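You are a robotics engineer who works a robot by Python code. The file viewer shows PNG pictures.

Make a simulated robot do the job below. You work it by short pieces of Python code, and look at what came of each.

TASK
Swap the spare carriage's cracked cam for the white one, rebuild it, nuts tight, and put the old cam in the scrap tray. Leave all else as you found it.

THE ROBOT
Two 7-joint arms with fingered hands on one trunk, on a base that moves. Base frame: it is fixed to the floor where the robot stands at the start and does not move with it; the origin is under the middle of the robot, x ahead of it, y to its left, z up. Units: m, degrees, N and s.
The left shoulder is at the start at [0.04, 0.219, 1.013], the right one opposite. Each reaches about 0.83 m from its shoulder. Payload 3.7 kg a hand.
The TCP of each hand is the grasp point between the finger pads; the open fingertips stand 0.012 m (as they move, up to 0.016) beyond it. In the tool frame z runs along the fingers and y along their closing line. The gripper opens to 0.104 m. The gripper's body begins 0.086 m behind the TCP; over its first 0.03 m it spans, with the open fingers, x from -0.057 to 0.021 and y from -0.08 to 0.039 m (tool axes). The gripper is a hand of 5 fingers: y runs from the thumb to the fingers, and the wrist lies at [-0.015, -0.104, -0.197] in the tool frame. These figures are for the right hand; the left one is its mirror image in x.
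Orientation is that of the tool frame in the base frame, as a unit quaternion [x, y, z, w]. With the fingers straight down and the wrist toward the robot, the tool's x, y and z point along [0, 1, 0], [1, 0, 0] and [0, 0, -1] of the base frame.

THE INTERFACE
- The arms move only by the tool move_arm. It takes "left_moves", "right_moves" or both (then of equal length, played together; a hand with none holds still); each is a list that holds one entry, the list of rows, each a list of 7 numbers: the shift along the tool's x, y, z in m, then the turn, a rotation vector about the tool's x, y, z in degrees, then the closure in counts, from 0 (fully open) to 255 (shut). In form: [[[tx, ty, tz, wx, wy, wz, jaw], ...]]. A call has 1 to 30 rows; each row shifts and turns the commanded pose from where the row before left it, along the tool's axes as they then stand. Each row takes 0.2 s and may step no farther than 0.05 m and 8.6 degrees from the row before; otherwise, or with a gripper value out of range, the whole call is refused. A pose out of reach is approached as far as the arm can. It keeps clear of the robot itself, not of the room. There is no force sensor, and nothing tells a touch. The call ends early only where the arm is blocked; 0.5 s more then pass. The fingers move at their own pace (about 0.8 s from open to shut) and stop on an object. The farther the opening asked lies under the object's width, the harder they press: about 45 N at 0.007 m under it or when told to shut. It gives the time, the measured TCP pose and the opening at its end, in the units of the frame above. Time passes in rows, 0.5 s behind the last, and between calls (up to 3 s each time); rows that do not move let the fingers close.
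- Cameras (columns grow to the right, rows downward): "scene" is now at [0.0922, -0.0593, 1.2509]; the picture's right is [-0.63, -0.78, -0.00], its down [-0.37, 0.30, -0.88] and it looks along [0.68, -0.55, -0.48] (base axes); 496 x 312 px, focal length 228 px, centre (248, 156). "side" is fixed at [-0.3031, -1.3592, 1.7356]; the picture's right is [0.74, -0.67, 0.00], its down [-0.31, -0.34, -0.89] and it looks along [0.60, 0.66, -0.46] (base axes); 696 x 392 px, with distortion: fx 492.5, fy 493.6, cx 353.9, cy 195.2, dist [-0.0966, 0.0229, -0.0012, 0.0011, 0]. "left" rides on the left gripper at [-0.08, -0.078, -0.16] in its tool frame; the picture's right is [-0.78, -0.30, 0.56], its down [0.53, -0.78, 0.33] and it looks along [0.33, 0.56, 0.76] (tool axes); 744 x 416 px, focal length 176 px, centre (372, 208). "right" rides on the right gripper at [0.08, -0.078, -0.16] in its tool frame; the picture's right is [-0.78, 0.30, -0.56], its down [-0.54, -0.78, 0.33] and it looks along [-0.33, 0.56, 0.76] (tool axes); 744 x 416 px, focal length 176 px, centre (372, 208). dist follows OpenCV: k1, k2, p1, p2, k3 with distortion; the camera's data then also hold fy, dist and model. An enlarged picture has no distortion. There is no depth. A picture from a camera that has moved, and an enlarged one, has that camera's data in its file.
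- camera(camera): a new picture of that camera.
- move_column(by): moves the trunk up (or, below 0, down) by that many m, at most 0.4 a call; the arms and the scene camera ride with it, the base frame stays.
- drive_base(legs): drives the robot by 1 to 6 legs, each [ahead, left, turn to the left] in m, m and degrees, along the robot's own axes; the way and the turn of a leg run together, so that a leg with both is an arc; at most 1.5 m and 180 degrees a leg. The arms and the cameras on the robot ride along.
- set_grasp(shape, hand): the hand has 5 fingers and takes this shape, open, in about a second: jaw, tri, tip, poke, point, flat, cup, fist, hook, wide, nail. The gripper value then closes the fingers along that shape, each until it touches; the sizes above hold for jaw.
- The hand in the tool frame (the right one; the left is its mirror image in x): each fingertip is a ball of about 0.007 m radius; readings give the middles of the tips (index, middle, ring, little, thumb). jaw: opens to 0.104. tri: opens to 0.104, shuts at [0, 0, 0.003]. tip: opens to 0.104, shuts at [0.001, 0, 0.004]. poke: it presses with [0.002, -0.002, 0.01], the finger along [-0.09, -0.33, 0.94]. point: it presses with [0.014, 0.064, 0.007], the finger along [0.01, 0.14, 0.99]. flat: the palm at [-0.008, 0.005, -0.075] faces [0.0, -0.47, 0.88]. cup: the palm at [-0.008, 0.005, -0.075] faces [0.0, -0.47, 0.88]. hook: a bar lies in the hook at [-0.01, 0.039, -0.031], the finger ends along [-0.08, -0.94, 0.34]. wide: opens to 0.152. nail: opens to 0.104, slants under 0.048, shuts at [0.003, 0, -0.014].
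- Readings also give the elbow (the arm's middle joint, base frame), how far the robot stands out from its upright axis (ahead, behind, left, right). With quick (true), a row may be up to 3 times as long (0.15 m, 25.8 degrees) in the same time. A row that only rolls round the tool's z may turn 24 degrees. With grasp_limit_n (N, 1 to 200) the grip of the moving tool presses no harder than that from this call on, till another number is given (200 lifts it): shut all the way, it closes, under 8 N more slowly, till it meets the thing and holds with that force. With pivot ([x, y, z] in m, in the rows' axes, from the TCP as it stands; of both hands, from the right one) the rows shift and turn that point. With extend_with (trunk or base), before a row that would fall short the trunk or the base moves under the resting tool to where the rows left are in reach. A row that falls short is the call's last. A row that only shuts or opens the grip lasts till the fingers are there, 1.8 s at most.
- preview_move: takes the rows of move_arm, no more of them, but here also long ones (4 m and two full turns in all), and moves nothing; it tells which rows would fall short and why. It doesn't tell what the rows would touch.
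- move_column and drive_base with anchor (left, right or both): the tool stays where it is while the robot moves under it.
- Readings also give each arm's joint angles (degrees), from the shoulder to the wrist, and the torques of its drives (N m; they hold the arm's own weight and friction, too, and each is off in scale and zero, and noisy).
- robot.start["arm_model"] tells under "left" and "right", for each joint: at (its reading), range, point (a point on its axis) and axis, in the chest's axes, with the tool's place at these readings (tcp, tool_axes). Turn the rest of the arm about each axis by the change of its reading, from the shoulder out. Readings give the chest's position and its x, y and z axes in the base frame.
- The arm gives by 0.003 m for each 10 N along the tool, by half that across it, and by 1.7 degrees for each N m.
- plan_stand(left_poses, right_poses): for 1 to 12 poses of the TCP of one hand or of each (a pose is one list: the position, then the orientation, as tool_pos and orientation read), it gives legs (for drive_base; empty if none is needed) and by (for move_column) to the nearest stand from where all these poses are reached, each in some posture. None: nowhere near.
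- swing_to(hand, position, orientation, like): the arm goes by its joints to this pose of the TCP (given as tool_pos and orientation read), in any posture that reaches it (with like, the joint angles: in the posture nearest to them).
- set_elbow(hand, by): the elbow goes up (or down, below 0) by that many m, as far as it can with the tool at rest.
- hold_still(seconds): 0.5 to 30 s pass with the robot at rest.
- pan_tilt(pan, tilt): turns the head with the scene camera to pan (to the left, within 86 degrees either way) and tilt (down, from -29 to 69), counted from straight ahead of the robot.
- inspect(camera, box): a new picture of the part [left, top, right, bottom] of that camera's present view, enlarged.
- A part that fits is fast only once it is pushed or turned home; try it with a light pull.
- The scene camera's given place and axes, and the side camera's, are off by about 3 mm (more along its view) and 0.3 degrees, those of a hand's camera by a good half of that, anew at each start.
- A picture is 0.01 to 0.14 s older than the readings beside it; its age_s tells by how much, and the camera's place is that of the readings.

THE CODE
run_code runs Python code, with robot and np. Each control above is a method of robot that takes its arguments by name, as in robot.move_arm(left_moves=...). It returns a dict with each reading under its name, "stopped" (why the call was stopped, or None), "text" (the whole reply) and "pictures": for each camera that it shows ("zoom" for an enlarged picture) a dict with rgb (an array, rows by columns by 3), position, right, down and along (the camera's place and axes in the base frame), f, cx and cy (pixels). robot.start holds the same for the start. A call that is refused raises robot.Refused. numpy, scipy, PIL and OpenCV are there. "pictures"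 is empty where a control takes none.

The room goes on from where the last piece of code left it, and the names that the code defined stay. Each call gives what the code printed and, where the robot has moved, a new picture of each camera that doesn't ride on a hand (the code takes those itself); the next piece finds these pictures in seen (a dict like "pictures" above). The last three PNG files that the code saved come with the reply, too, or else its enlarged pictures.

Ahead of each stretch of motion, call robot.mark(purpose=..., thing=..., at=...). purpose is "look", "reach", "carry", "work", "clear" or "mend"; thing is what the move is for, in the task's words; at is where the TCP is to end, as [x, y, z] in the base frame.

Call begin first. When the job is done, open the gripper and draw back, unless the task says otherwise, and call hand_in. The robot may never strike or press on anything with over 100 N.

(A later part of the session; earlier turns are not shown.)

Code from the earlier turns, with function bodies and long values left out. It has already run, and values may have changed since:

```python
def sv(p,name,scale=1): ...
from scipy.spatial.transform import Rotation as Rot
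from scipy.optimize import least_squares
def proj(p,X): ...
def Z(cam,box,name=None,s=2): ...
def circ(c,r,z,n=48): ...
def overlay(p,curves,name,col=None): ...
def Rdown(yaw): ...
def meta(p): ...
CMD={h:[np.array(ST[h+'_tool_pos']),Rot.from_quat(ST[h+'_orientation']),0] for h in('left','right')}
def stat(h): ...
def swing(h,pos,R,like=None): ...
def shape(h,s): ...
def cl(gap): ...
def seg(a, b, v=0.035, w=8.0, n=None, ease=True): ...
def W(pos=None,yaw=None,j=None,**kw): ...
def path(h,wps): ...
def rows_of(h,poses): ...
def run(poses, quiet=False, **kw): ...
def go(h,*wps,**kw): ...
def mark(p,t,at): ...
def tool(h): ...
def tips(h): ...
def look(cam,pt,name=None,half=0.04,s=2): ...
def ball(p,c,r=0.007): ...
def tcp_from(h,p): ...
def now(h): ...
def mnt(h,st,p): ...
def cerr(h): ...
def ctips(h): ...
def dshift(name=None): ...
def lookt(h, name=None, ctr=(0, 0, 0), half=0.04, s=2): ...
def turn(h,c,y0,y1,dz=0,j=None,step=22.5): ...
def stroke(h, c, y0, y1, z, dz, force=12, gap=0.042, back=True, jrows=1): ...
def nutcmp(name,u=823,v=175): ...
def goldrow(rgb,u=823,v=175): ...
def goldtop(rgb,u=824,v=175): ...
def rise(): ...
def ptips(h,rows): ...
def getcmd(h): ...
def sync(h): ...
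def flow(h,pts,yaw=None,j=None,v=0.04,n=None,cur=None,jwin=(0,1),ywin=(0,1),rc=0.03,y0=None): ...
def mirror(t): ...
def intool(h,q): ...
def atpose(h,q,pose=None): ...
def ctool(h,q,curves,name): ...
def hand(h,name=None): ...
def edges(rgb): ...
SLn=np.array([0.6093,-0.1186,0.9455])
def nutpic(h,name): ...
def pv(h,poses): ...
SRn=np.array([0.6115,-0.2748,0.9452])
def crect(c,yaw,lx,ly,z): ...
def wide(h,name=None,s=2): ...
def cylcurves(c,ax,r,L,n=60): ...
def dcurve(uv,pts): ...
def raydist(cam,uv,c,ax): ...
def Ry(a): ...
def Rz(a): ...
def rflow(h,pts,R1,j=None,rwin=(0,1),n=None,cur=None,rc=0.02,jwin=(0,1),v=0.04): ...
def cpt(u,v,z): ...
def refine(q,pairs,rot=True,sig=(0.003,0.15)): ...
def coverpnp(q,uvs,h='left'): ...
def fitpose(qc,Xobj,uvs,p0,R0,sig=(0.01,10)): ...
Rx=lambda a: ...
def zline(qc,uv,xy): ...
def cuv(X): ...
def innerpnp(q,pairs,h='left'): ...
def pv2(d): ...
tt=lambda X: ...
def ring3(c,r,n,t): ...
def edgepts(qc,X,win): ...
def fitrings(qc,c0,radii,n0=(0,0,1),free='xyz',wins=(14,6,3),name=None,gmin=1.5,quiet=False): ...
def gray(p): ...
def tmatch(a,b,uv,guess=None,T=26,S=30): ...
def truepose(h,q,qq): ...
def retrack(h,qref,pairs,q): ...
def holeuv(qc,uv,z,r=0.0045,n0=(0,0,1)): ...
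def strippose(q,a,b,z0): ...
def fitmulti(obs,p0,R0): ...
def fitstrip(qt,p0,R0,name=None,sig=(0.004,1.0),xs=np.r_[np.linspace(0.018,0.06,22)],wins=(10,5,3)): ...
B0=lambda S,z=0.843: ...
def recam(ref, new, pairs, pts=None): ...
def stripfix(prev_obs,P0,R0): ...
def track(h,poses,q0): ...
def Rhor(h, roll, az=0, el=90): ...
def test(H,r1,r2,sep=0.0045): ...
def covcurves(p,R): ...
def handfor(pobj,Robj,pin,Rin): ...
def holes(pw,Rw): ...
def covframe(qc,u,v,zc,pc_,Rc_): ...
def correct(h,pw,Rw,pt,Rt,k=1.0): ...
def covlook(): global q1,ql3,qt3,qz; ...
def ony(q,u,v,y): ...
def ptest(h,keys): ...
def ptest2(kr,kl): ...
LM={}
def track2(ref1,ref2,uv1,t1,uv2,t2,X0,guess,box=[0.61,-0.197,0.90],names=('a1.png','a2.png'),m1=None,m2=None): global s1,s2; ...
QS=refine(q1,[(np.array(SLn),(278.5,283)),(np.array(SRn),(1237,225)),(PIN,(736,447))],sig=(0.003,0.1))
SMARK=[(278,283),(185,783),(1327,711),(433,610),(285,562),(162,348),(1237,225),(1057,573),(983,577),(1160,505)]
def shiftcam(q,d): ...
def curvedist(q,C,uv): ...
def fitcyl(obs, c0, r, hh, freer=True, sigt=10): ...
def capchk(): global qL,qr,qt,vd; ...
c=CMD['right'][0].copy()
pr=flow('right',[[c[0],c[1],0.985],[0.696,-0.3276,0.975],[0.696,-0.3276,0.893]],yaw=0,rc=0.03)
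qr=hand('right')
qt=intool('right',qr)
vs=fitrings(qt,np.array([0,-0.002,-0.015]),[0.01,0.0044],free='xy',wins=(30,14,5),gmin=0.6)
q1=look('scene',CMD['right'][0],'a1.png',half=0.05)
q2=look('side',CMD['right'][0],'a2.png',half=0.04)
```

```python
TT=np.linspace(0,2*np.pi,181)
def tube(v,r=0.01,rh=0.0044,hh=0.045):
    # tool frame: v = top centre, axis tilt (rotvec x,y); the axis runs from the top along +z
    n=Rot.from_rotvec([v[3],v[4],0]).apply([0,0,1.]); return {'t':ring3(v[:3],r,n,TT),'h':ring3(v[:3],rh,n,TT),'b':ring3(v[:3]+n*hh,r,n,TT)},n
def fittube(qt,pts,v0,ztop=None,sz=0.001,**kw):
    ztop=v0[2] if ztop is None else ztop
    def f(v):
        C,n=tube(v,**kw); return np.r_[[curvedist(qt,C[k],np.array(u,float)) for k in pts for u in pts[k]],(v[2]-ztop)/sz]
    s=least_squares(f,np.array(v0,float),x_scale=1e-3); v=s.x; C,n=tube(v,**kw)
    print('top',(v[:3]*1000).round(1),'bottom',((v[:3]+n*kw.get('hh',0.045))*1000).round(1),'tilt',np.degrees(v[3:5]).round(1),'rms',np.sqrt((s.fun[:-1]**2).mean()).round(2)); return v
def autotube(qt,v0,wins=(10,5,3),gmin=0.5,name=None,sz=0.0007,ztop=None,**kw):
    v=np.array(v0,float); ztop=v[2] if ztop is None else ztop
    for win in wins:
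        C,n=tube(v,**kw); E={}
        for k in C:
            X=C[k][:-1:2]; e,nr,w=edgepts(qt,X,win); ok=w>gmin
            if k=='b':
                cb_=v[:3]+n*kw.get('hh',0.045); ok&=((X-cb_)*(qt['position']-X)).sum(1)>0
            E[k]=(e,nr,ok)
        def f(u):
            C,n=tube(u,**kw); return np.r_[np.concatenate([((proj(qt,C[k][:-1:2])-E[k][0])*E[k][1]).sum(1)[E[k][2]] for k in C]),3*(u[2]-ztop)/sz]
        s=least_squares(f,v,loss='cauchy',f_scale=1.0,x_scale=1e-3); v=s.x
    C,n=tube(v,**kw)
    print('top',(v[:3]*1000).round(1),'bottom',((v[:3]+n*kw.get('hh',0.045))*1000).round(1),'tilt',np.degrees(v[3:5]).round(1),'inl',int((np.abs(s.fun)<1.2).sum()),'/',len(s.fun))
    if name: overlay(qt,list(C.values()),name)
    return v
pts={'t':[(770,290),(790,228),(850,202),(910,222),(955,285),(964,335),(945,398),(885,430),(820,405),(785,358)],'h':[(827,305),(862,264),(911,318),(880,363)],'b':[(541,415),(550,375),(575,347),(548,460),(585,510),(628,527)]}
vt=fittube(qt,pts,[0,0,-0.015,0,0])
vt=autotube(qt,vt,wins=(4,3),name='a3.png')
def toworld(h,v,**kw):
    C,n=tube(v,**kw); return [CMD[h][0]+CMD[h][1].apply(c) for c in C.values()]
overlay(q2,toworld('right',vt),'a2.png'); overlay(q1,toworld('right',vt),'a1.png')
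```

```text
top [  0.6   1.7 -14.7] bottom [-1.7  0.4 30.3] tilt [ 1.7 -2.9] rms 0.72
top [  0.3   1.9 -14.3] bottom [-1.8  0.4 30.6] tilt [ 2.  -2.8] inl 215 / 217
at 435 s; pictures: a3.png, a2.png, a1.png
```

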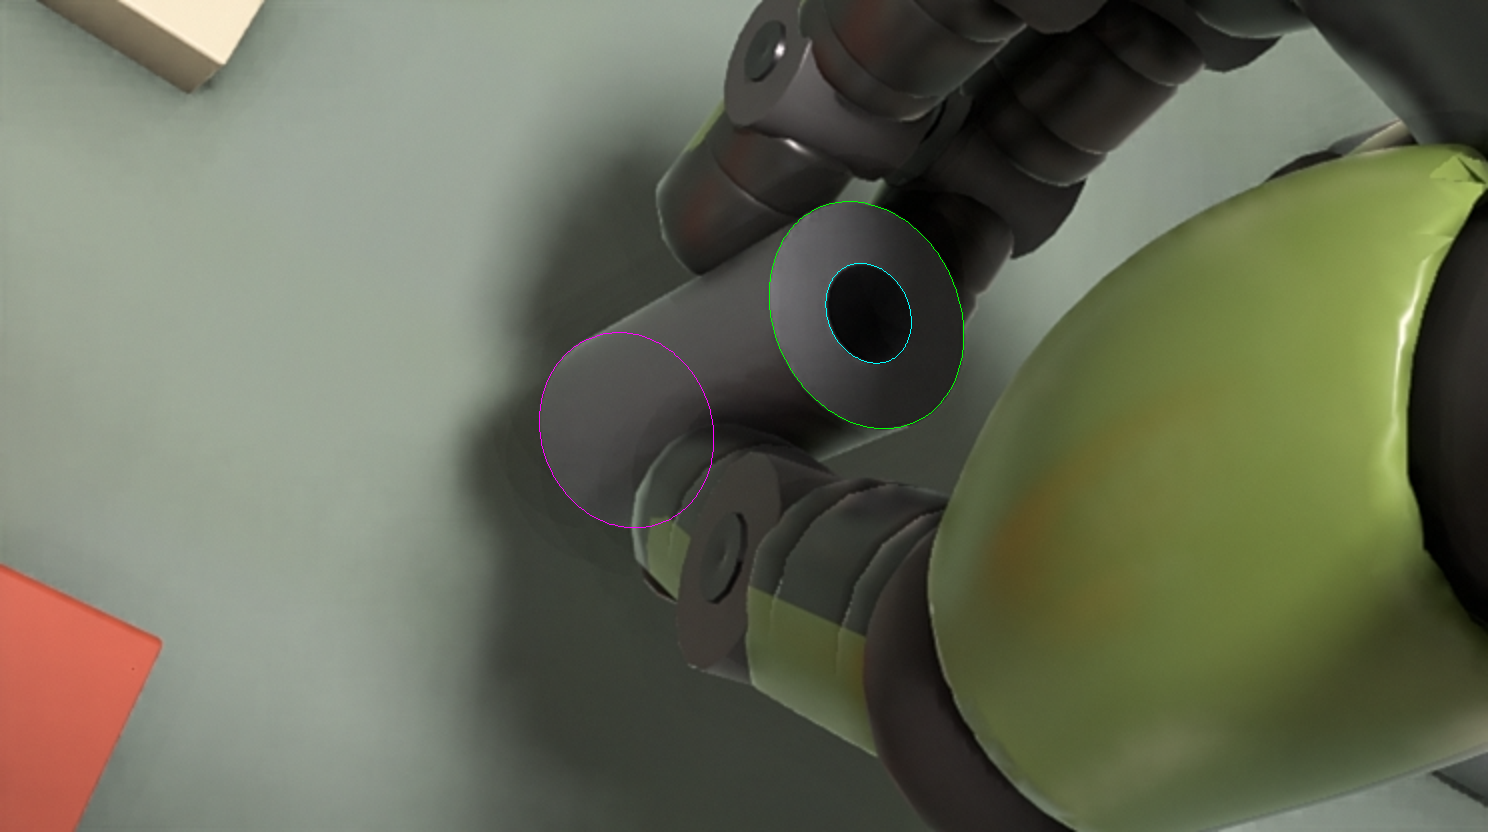

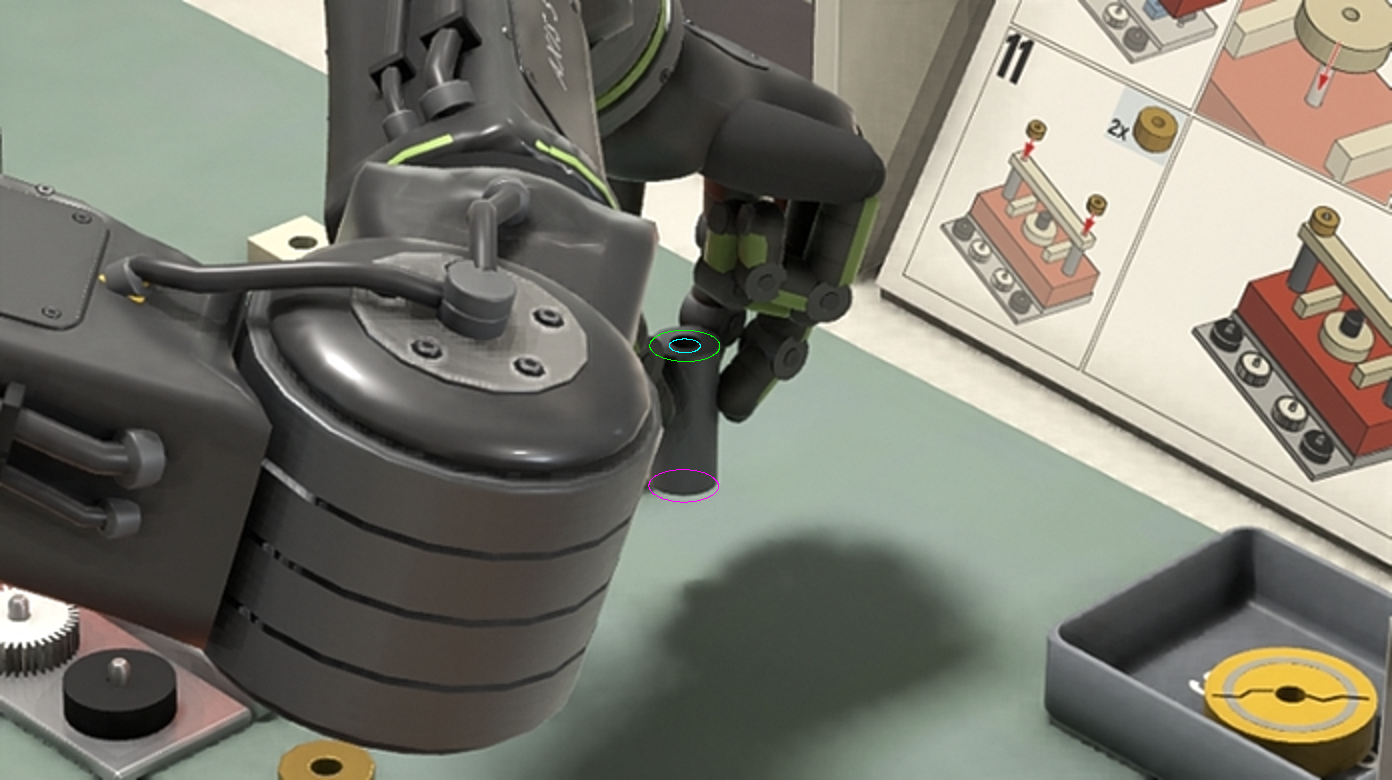

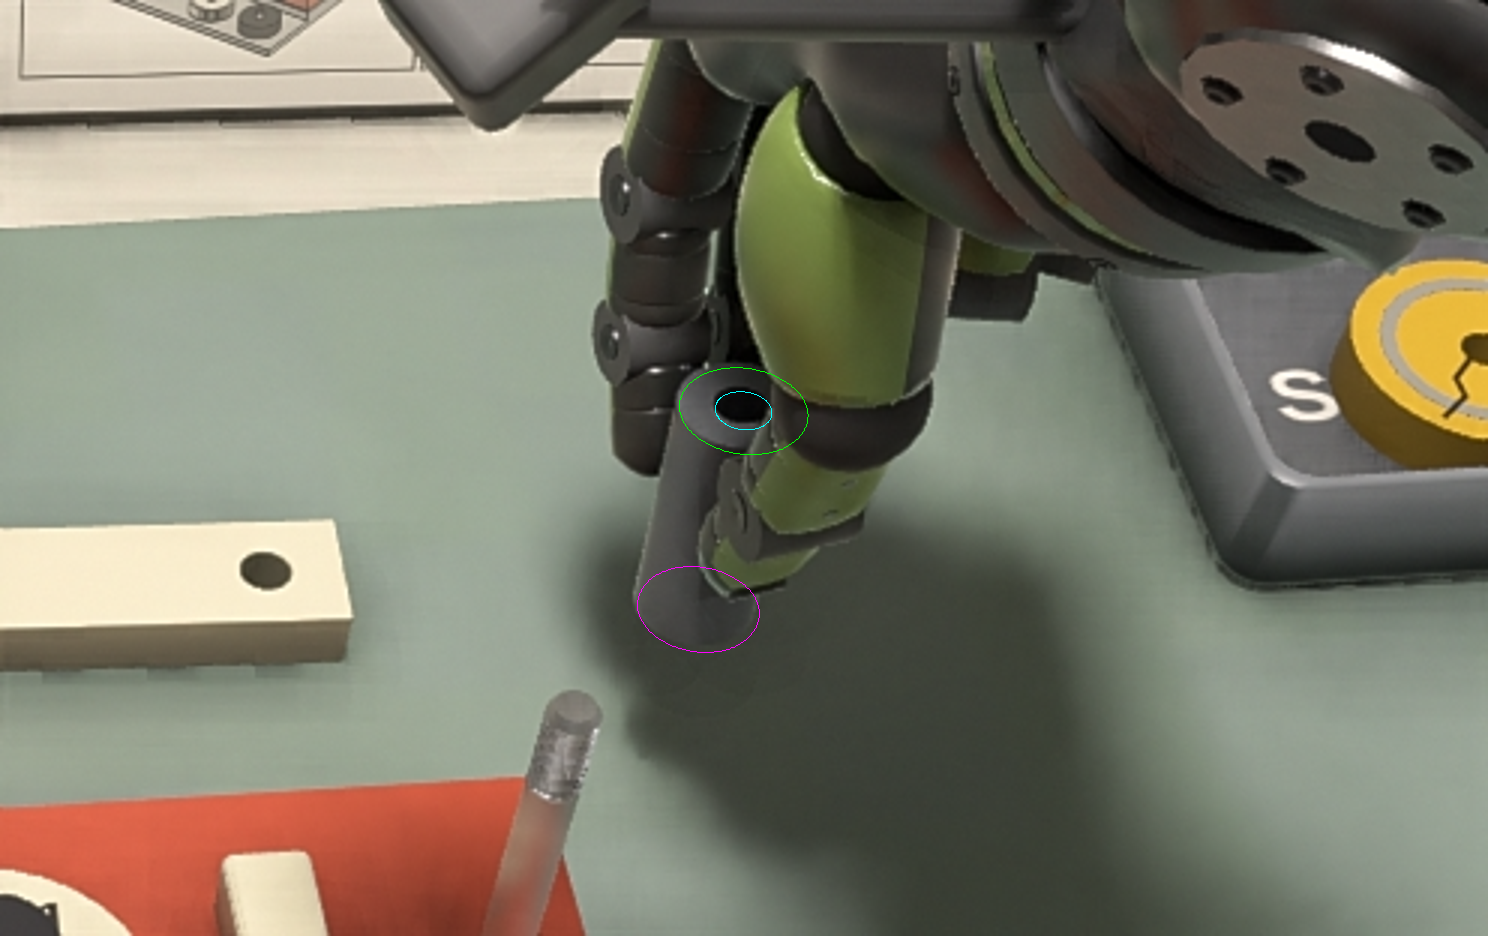

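```python
vt=autotube(qt,vt,wins=(4,3),hh=0.044,ztop=-0.0147)
def tubehand(v,bottom,yaw,hh=0.044):
    C,n=tube(v,hh=hh); Rin=Rot.from_rotvec([v[3],v[4],0]); R=Rdown(yaw)*Rin.inv(); return np.array(bottom)-R.apply(v[:3]+n*hh),R
ph,Rh=tubehand(vt,np.array(SRn)+[0,0,0.005],0); print(ph)
c=CMD['right'][0].copy()
pr=rflow('right',[[c[0],c[1],0.96],[c[0]-0.02,c[1]+0.012,0.995],[ph[0],ph[1],0.995],ph],Rh,rc=0.012,n=9)
print(np.round([x[0] for x in pr],3))
if pv('right',pr): run({'right':pr},grasp_limit_n=13)
qr=hand('right'); qt=intool('right',qr)
vt=autotube(qt,vt,wins=(16,8,4,3),hh=0.044,name='a3.png')
q1=look('scene',[0.6115,-0.2748,0.95],'a1.png',half=0.05); qL=look('left',[0.6115,-0.2748,0.95],'a2.png',half=0.04)
```

```text
top [  0.6   1.7 -14.8] bottom [-1.2 -0.2 29.2] tilt [ 2.4 -2.4] inl 214 / 218
[ 0.61045818 -0.27478122  0.97936118]
[[ 0.697 -0.327  0.911]
 [ 0.697 -0.327  0.929]
 [ 0.697 -0.327  0.953]
 [ 0.687 -0.322  0.977]
 [ 0.67  -0.311  0.995]
 [ 0.647 -0.297  0.995]
 [ 0.627 -0.285  0.995]
 [ 0.612 -0.276  0.991]
 [ 0.61  -0.275  0.979]]
right t 437.5 pos [ 0.6119 -0.2753  0.9825] yaw -0.4 err mm [ 1.4 -0.5  3.1] rot [ 0.12  0.05 -0.32] gap 0.0129 q [71, 52, -68, 127, 48, -87, 70]
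   tips [[9.1, 12.0, 3.2], [-8.4, 12.3, 4.2], [-25.1, -4.5, -66.0], [-37.8, -6.3, -70.9], [-1.4, -14.4, 2.1]] tq [11.85, 2.04, 5.96, 0.61, -0.64, 0.4, -0.01]
top [ -0.1   1.5 -14.8] bottom [ 0.3 -0.4 29.2] tilt [2.5 0.5] inl 211 / 219
at 438 s; pictures: scene, side, a3.png, a1.png, a2.png
```

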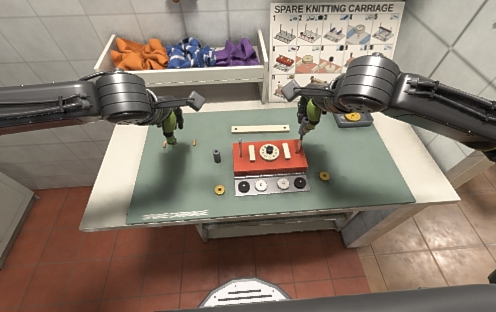

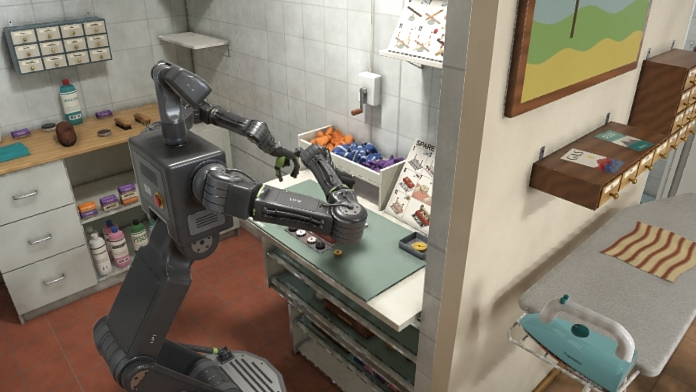

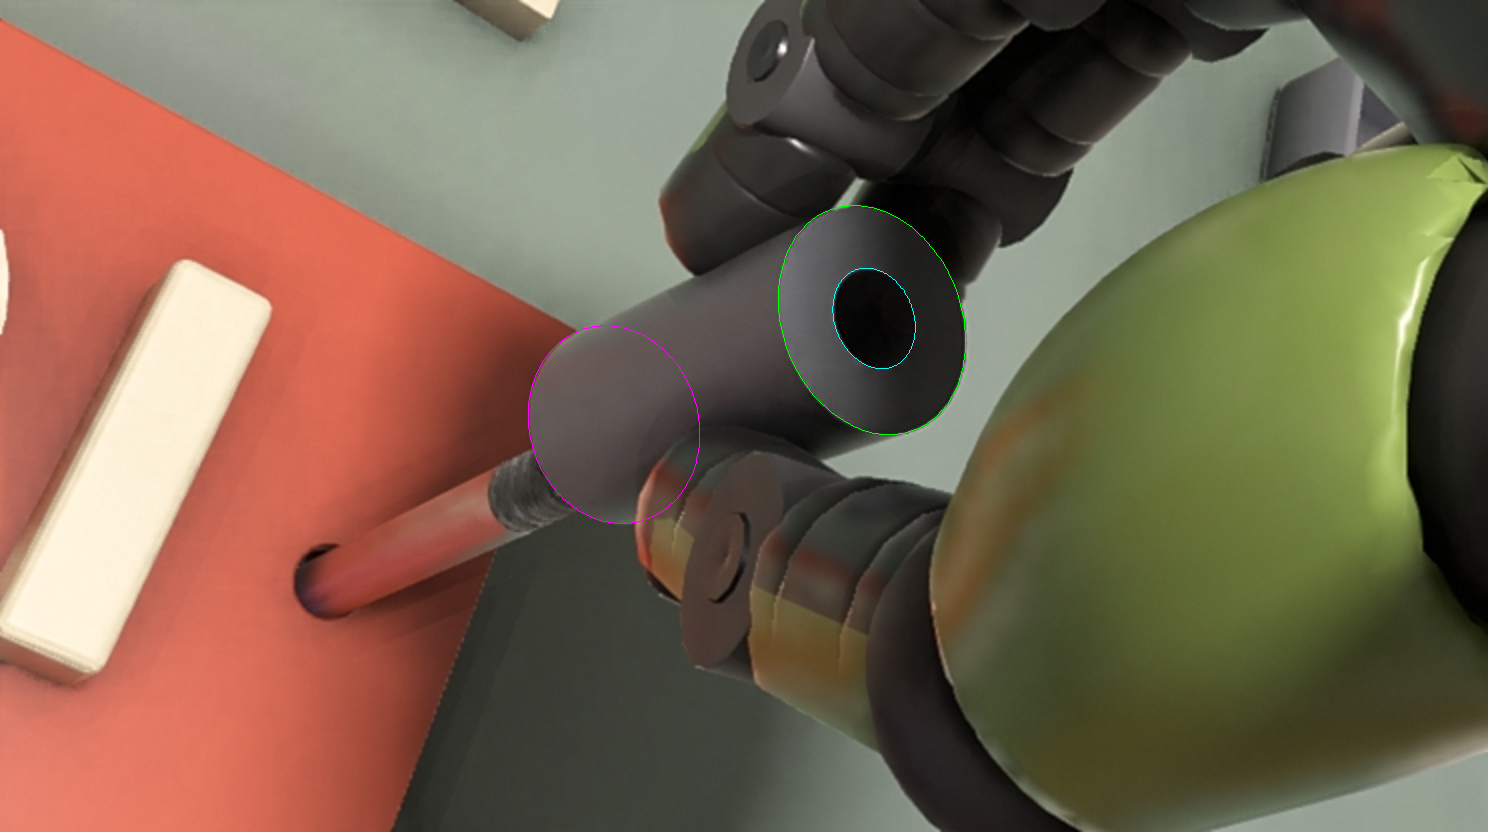

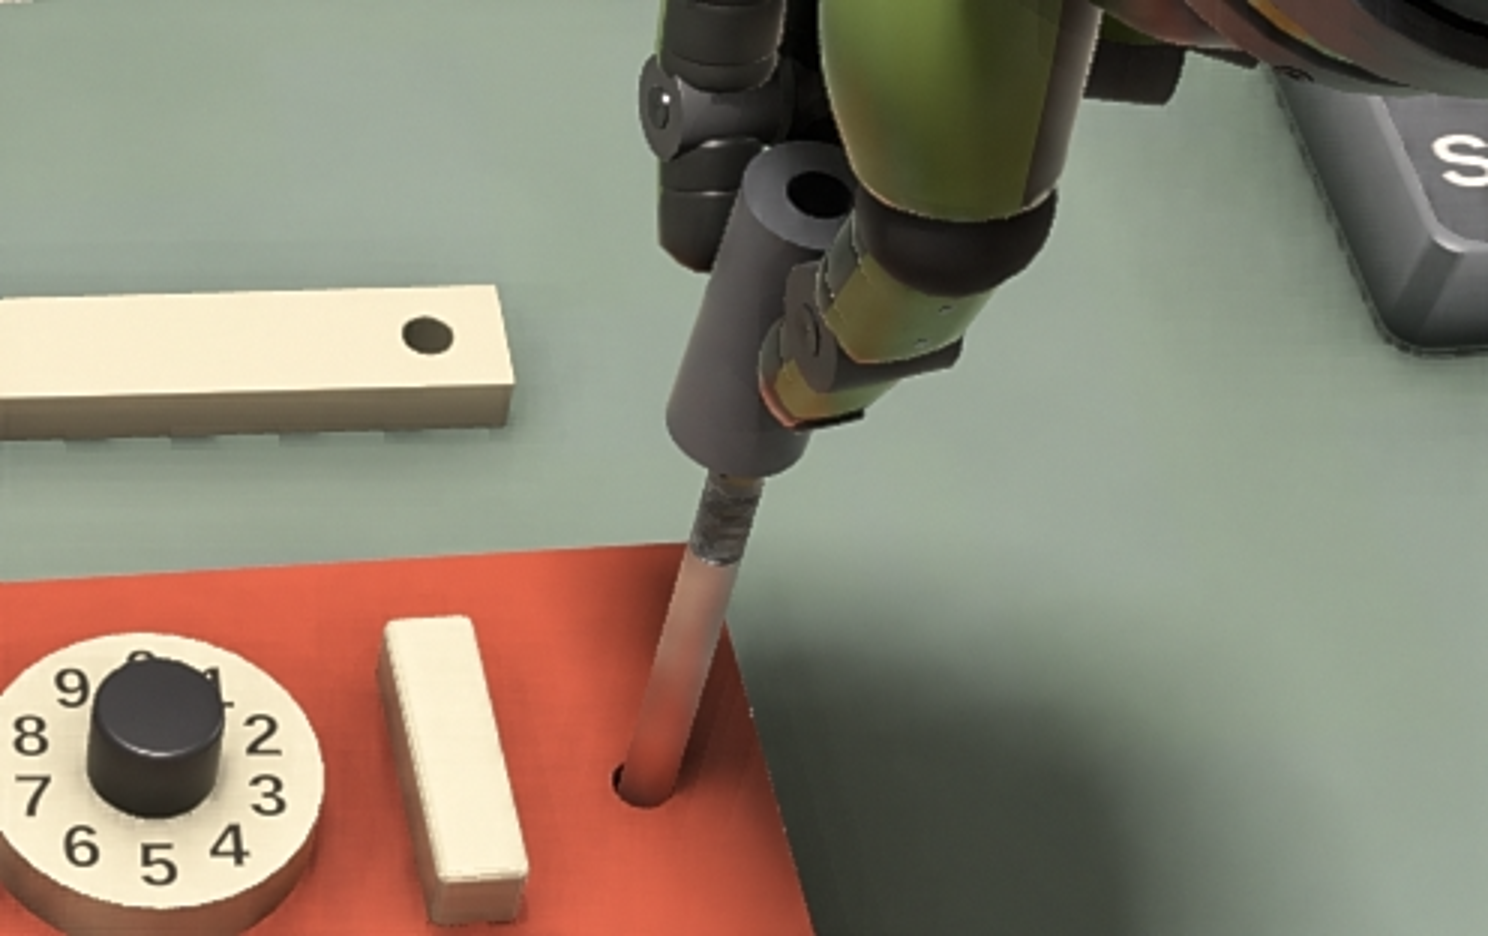

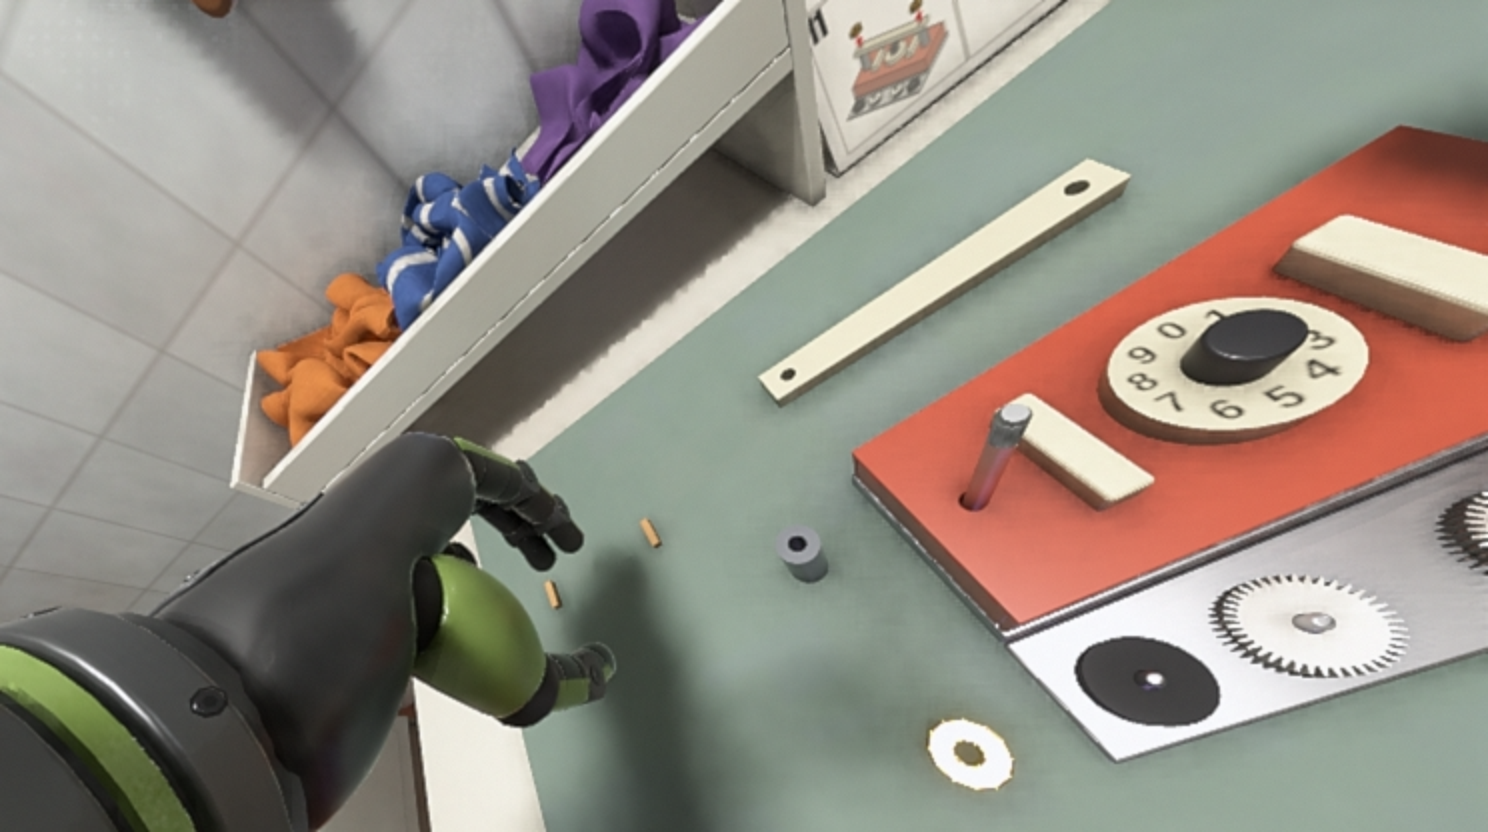

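```python
qw=Z('right',[40,110,400,312]); qw['raw']=meta(qw); sv(qw,'a3.png')
q2=look('side',[0.6115,-0.2748,0.95],'a2.png',half=0.04)
q1=look('scene',[0.61,-0.197,0.90],'a1.png',half=0.1)
```

```text
at 438 s; pictures: a3.png, a2.png, a1.png
```

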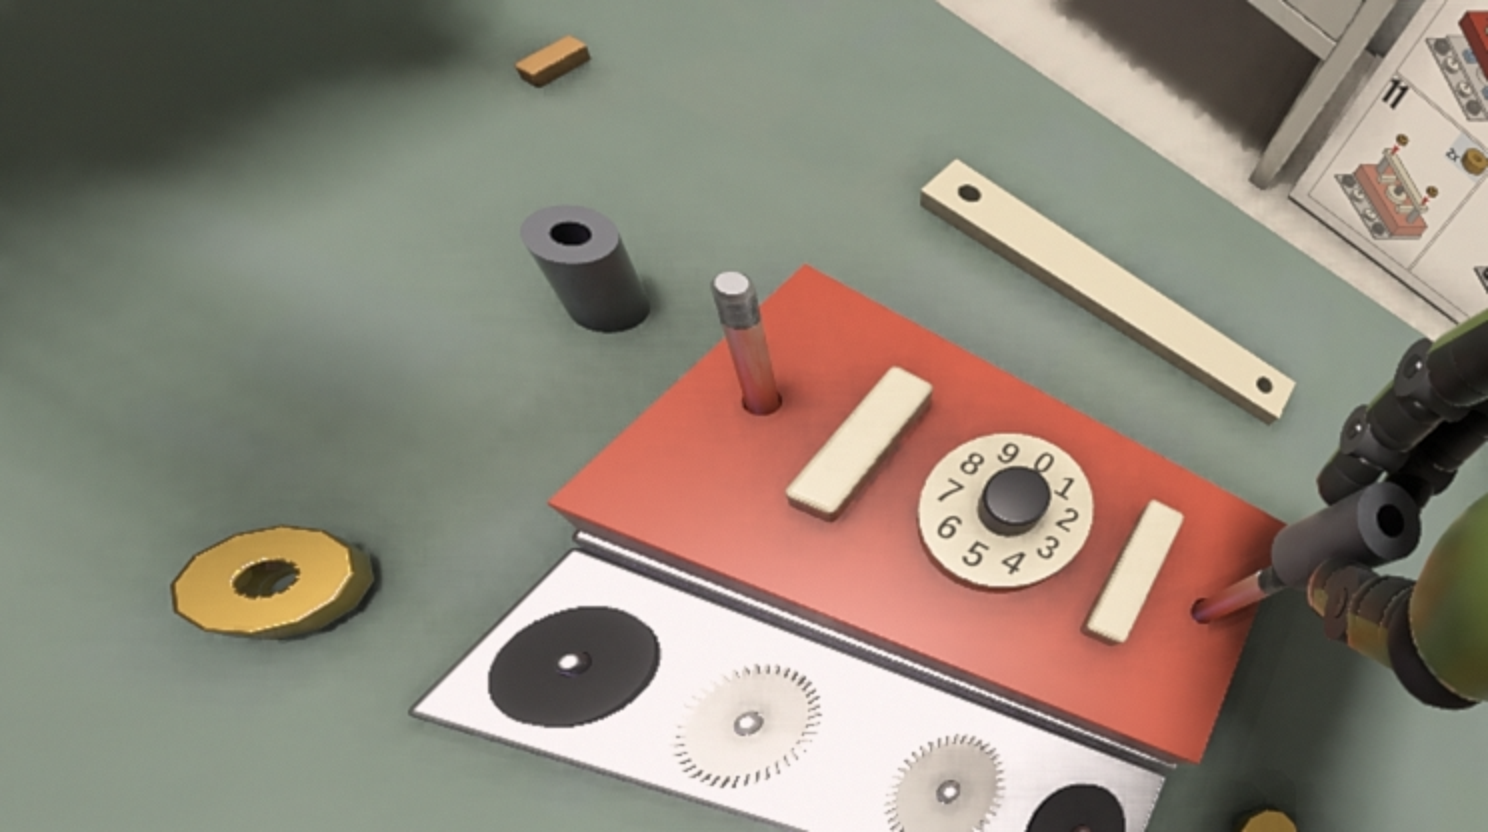

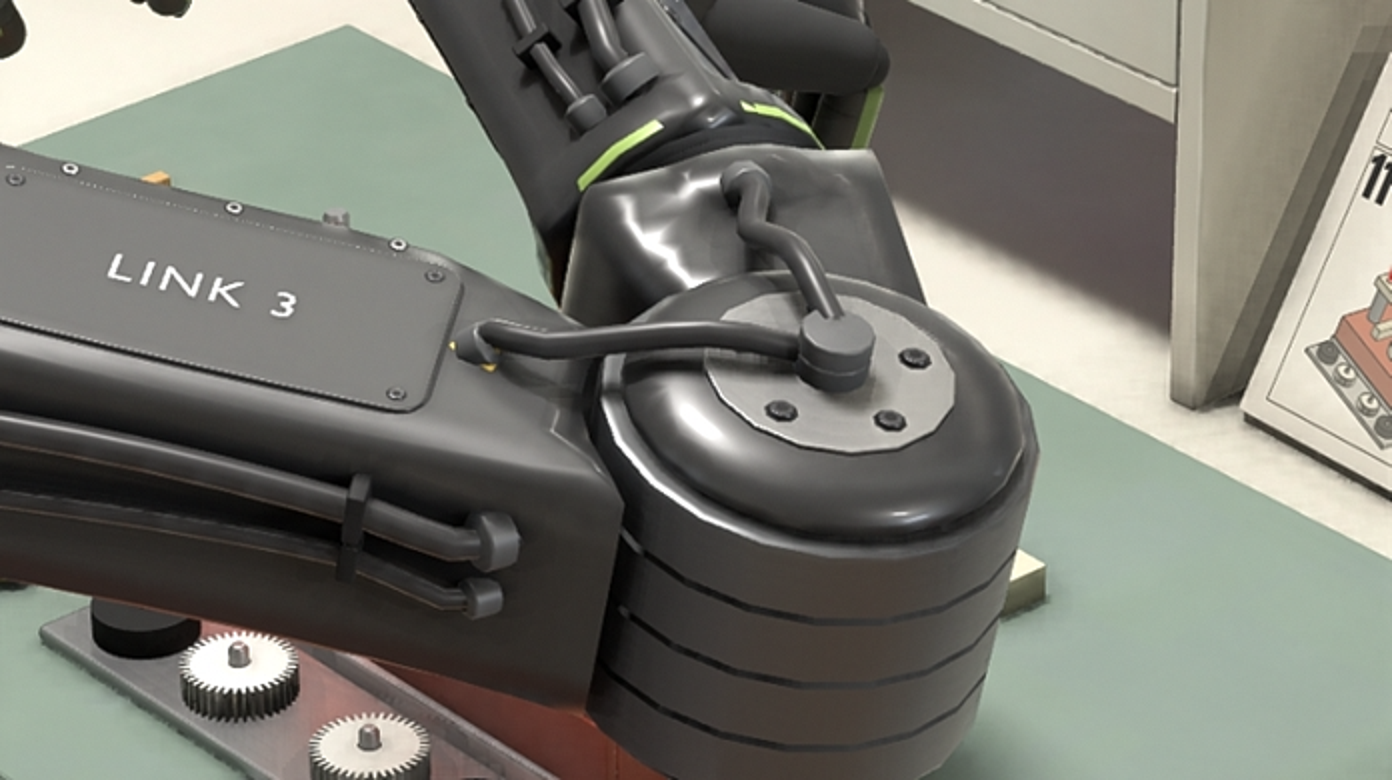

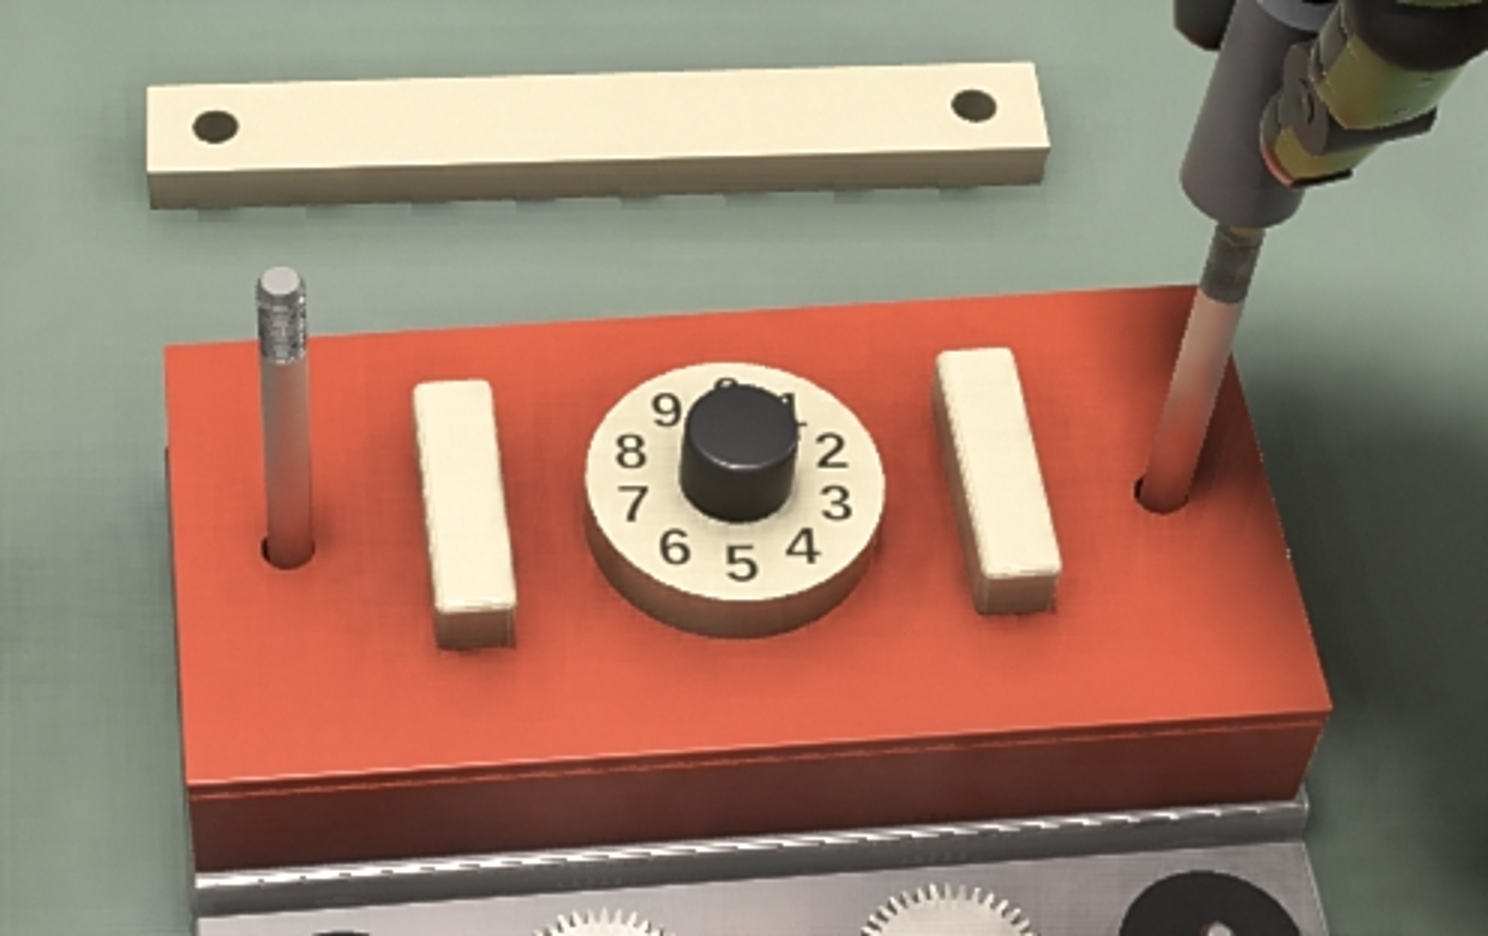

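```python
prR=[(np.array(SLn),(731,283)),(LM['cFL'],(806,264)),(LM['cNL'],(549,504)),(LM['cNR'],(1200,764)),(LM['hR'],(1201,610.5)),(LM['hL'],(761,401))]
def handworld(h,qw_,pairs,q):
    qa=atpose(h,qw_); qq=refine(qa,pairs,sig=(0.004,0.4)); P_,R_=truepose(h,qw_,qq); print('true-cmd',((P_-CMD[h][0])*1000).round(1),(R_*CMD[h][1].inv()).as_rotvec(degrees=True).round(2)); return P_,R_
P_,R_=handworld('right',qw,prR,qr); QWR=qw
C,n=tube(vt,hh=0.044); B=P_+R_.apply(vt[:3]+n*0.044); print('bottom - stud top',((B-SRn)*1000).round(1),'axis',R_.apply(-n).round(3))
s1=recam(QS,q1,SMARK)
def studc(S): return [circ(S[:2],0.004,z) for z in (0.872,0.9315,0.943)]
overlay(s1,[P_+R_.apply(c) for c in C.values()]+studc(SRn),'a1.png')
overlay(atpose('right',qr,[P_,R_]),[P_+R_.apply(c) for c in C.values()]+studc(SRn),'a3.png')
for dz in (-0.001,0,0.001):
    vb=fitrings(s1,B+[0,0,dz],[0.01],free='xy',wins=(8,4),gmin=2.5,quiet=True); print(((vb[:3]-SRn)*1000).round(1))
```

```text
refine [ 2.7 -2.9 -0.4] [-0.2  -0.03  0.57] res px [ 0.5  0.2 -1.8  0.1  0.  -2.2 -1.  -0.3  2.1  1.4  0.3  1.3]
true-cmd [ 2.  -0.5  2.5] [ 0.3   0.   -0.52]
bottom - stud top [1.9 1.2 7.5] axis [ 0.001 -0.055  0.998]
shift [ 2.4 -1. ]
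[3.3 0.  6.5]
[2.5 0.4 7.5]
[1.6 0.8 8.5]
at 438 s; pictures: a1.png, a3.png
```

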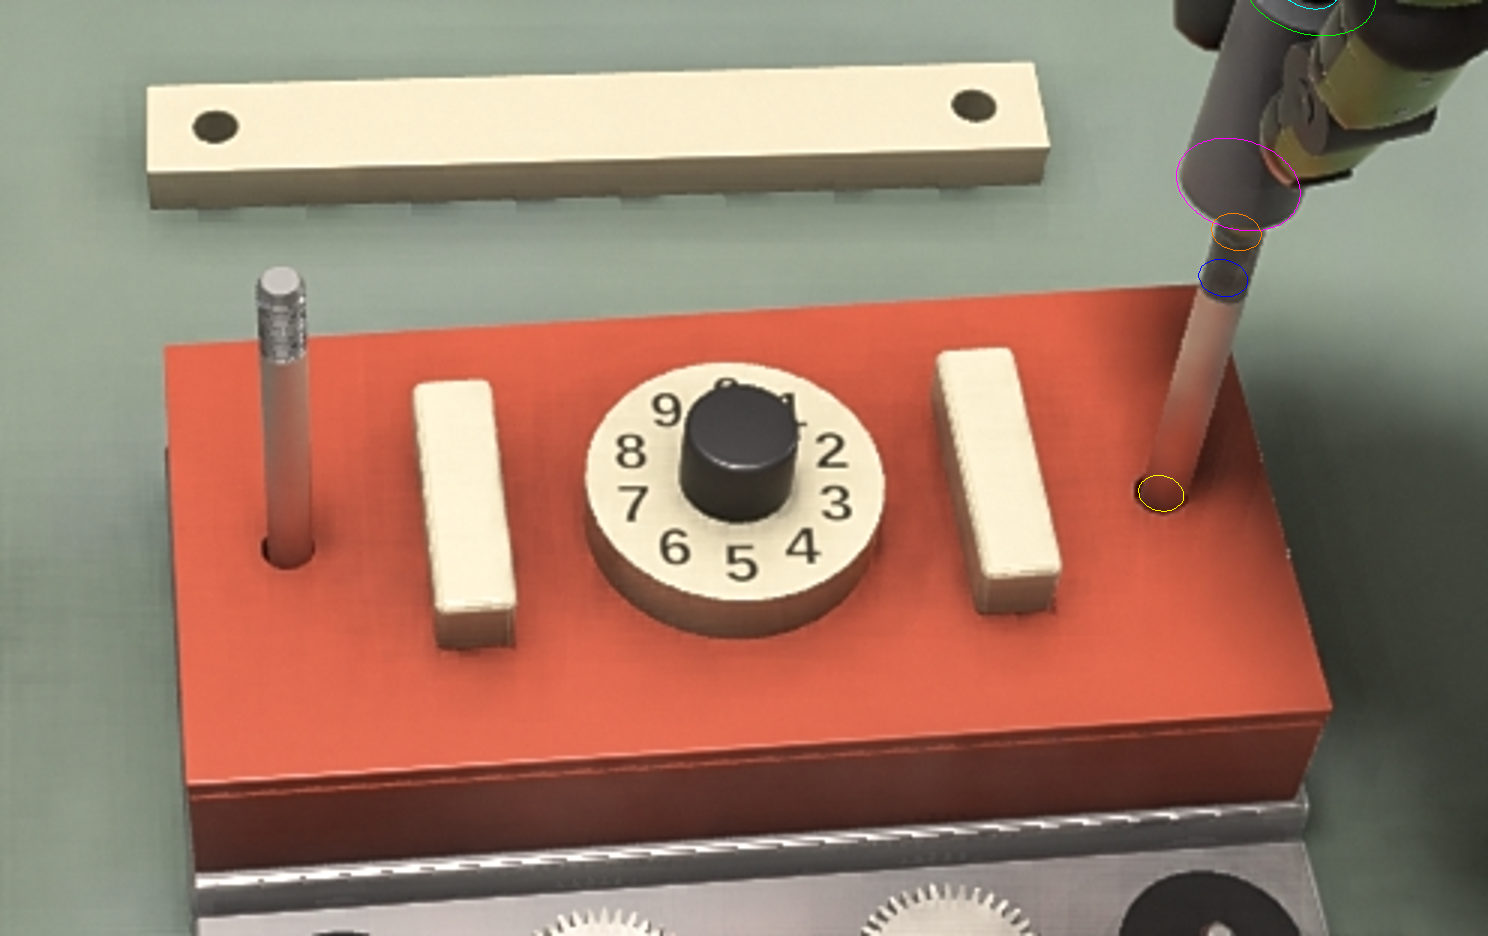

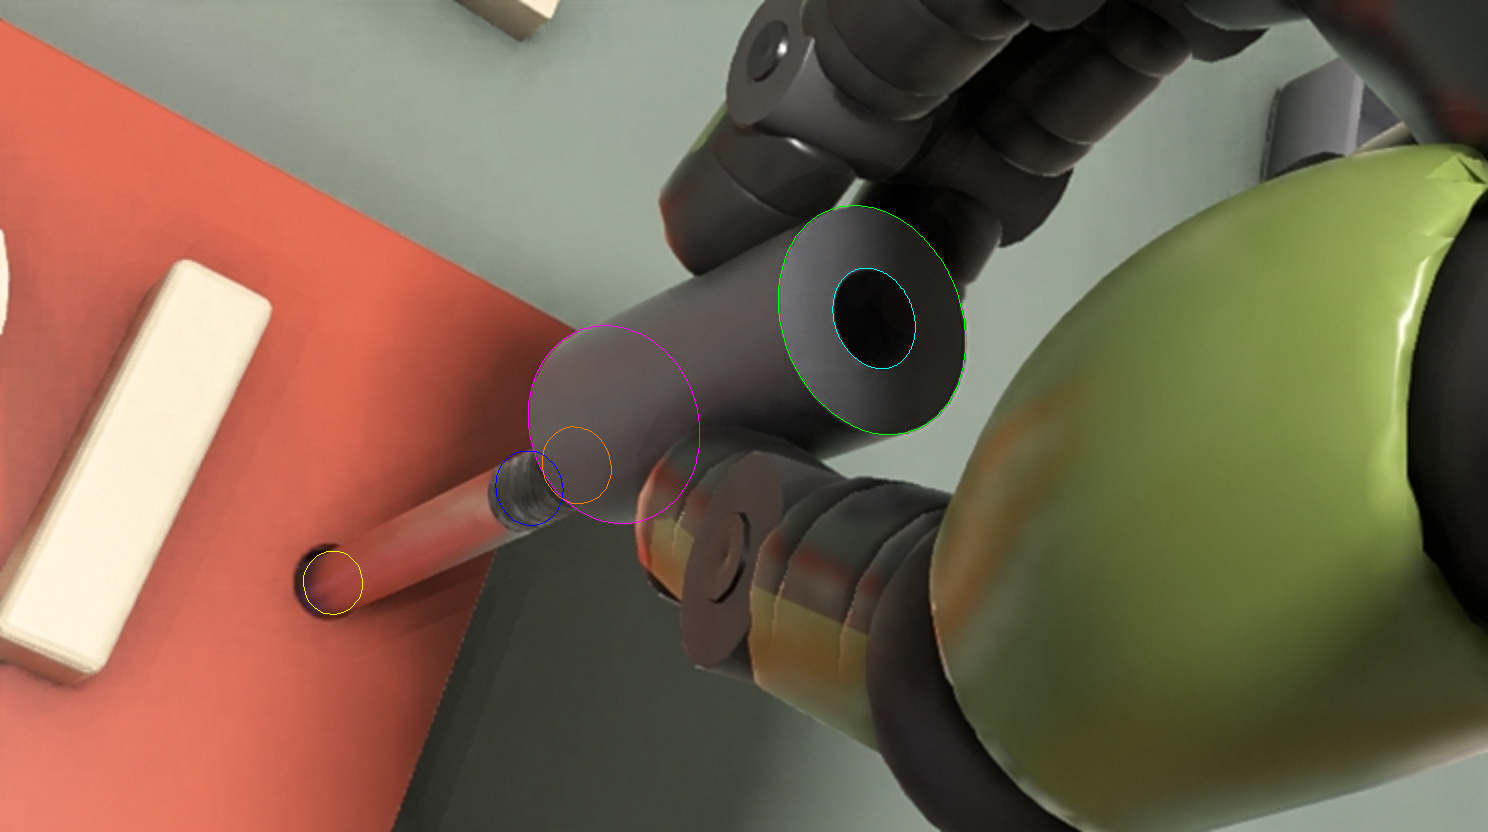

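```python
def upright(h,P_,R_,v,B,target,k=0.8,hh=0.044):
    C,n=tube(v,hh=hh); a=R_.apply(-n); rv=np.cross(a,[0,0,1.]); dR=Rot.from_rotvec(rv)
    d=np.array(target)-B; d[:2]*=k
    return CMD[h][0]+d+(B-P_)-dR.apply(B-P_),dR*CMD[h][1]
def tubechk(h,S,box,pairs,qref):
    global qr,qt,vt,P_,R_,B,s1
    qr=hand(h); qt=intool(h,qr); vt=autotube(qt,vt,wins=(16,8,4,3),hh=0.044)
    qw=Z(h,box); qw['raw']=meta(qw); qa=atpose(h,qw); a,b=gray(qref),gray(qw); new=[]
    for X,uv in pairs:
        w,mx=tmatch(a,b,uv,proj(qa,X)[0],T=20,S=24)
        if w is not None and mx>0.75: new.append((X,w))
    print(len(new),'tracked'); P_,R_=handworld(h,qw,new,qr)
    C,n=tube(vt,hh=0.044); B=P_+R_.apply(vt[:3]+n*0.044); print('bottom - stud top',((B-S)*1000).round(1),'axis',R_.apply(-n).round(3))
    s1=recam(QS,look('scene',[0.61,-0.197,0.90],None,half=0.1),SMARK)
    vb=fitrings(s1,B,[0.01],free='xy',wins=(8,4),gmin=2.5,quiet=True); print('scene',((vb[:3]-S)*1000).round(1))
    overlay(s1,[P_+R_.apply(c) for c in C.values()]+studc(S),'a1.png')
    overlay(atpose(h,qr,[P_,R_]),[P_+R_.apply(c) for c in C.values()]+studc(S),'a3.png')
ph,Rh=upright('right',P_,R_,vt,B+[0.0004,-0.0002,0],np.array(SRn)+[0,0,0.003]); print((ph-CMD['right'][0])*1000)
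go('right',W(ph,Rh,n=2),grasp_limit_n=13)
tubechk('right',SRn,[40,110,400,312],prR,QWR)
```

```text
[-1.82081902  0.84447502 -4.4734948 ]
right t 438.4 pos [ 0.609  -0.2736  0.975 ] yaw -0.3 err mm [0.4 0.3 0.1] rot [-0.12  0.07 -0.39] gap 0.0112 q [72, 50, -70, 127, 46, -90, 70]
   tips [[8.3, 13.3, 3.7], [-9.0, 11.9, 3.8], [-25.1, -4.5, -66.0], [-37.8, -6.3, -70.9], [1.2, -13.9, 2.9]] tq [12.15, 2.01, 6.14, 1.13, -0.71, 0.32, 0.01]
top [  0.1   1.2 -14.5] bottom [ 0.3  0.1 29.5] tilt [1.5 0.3] inl 199 / 215
6 tracked
refine [ 1.2 -2.9  1.2] [-0.26  0.05  0.49] res px [ 0.2  0.3 -0.7  0.7 -0.2 -2.1 -0.9 -0.8  2.   1.5 -0.2  0.9]
true-cmd [ 2.5 -0.1  0.5] [ 0.18  0.   -0.53]
bottom - stud top [1.  0.8 0.8] axis [-0.017  0.005  1.   ]
shift [ 3.3 -0.6]
scene [1.2 0.2 0.8]
at 438 s; pictures: scene, side, a1.png, a3.png
```

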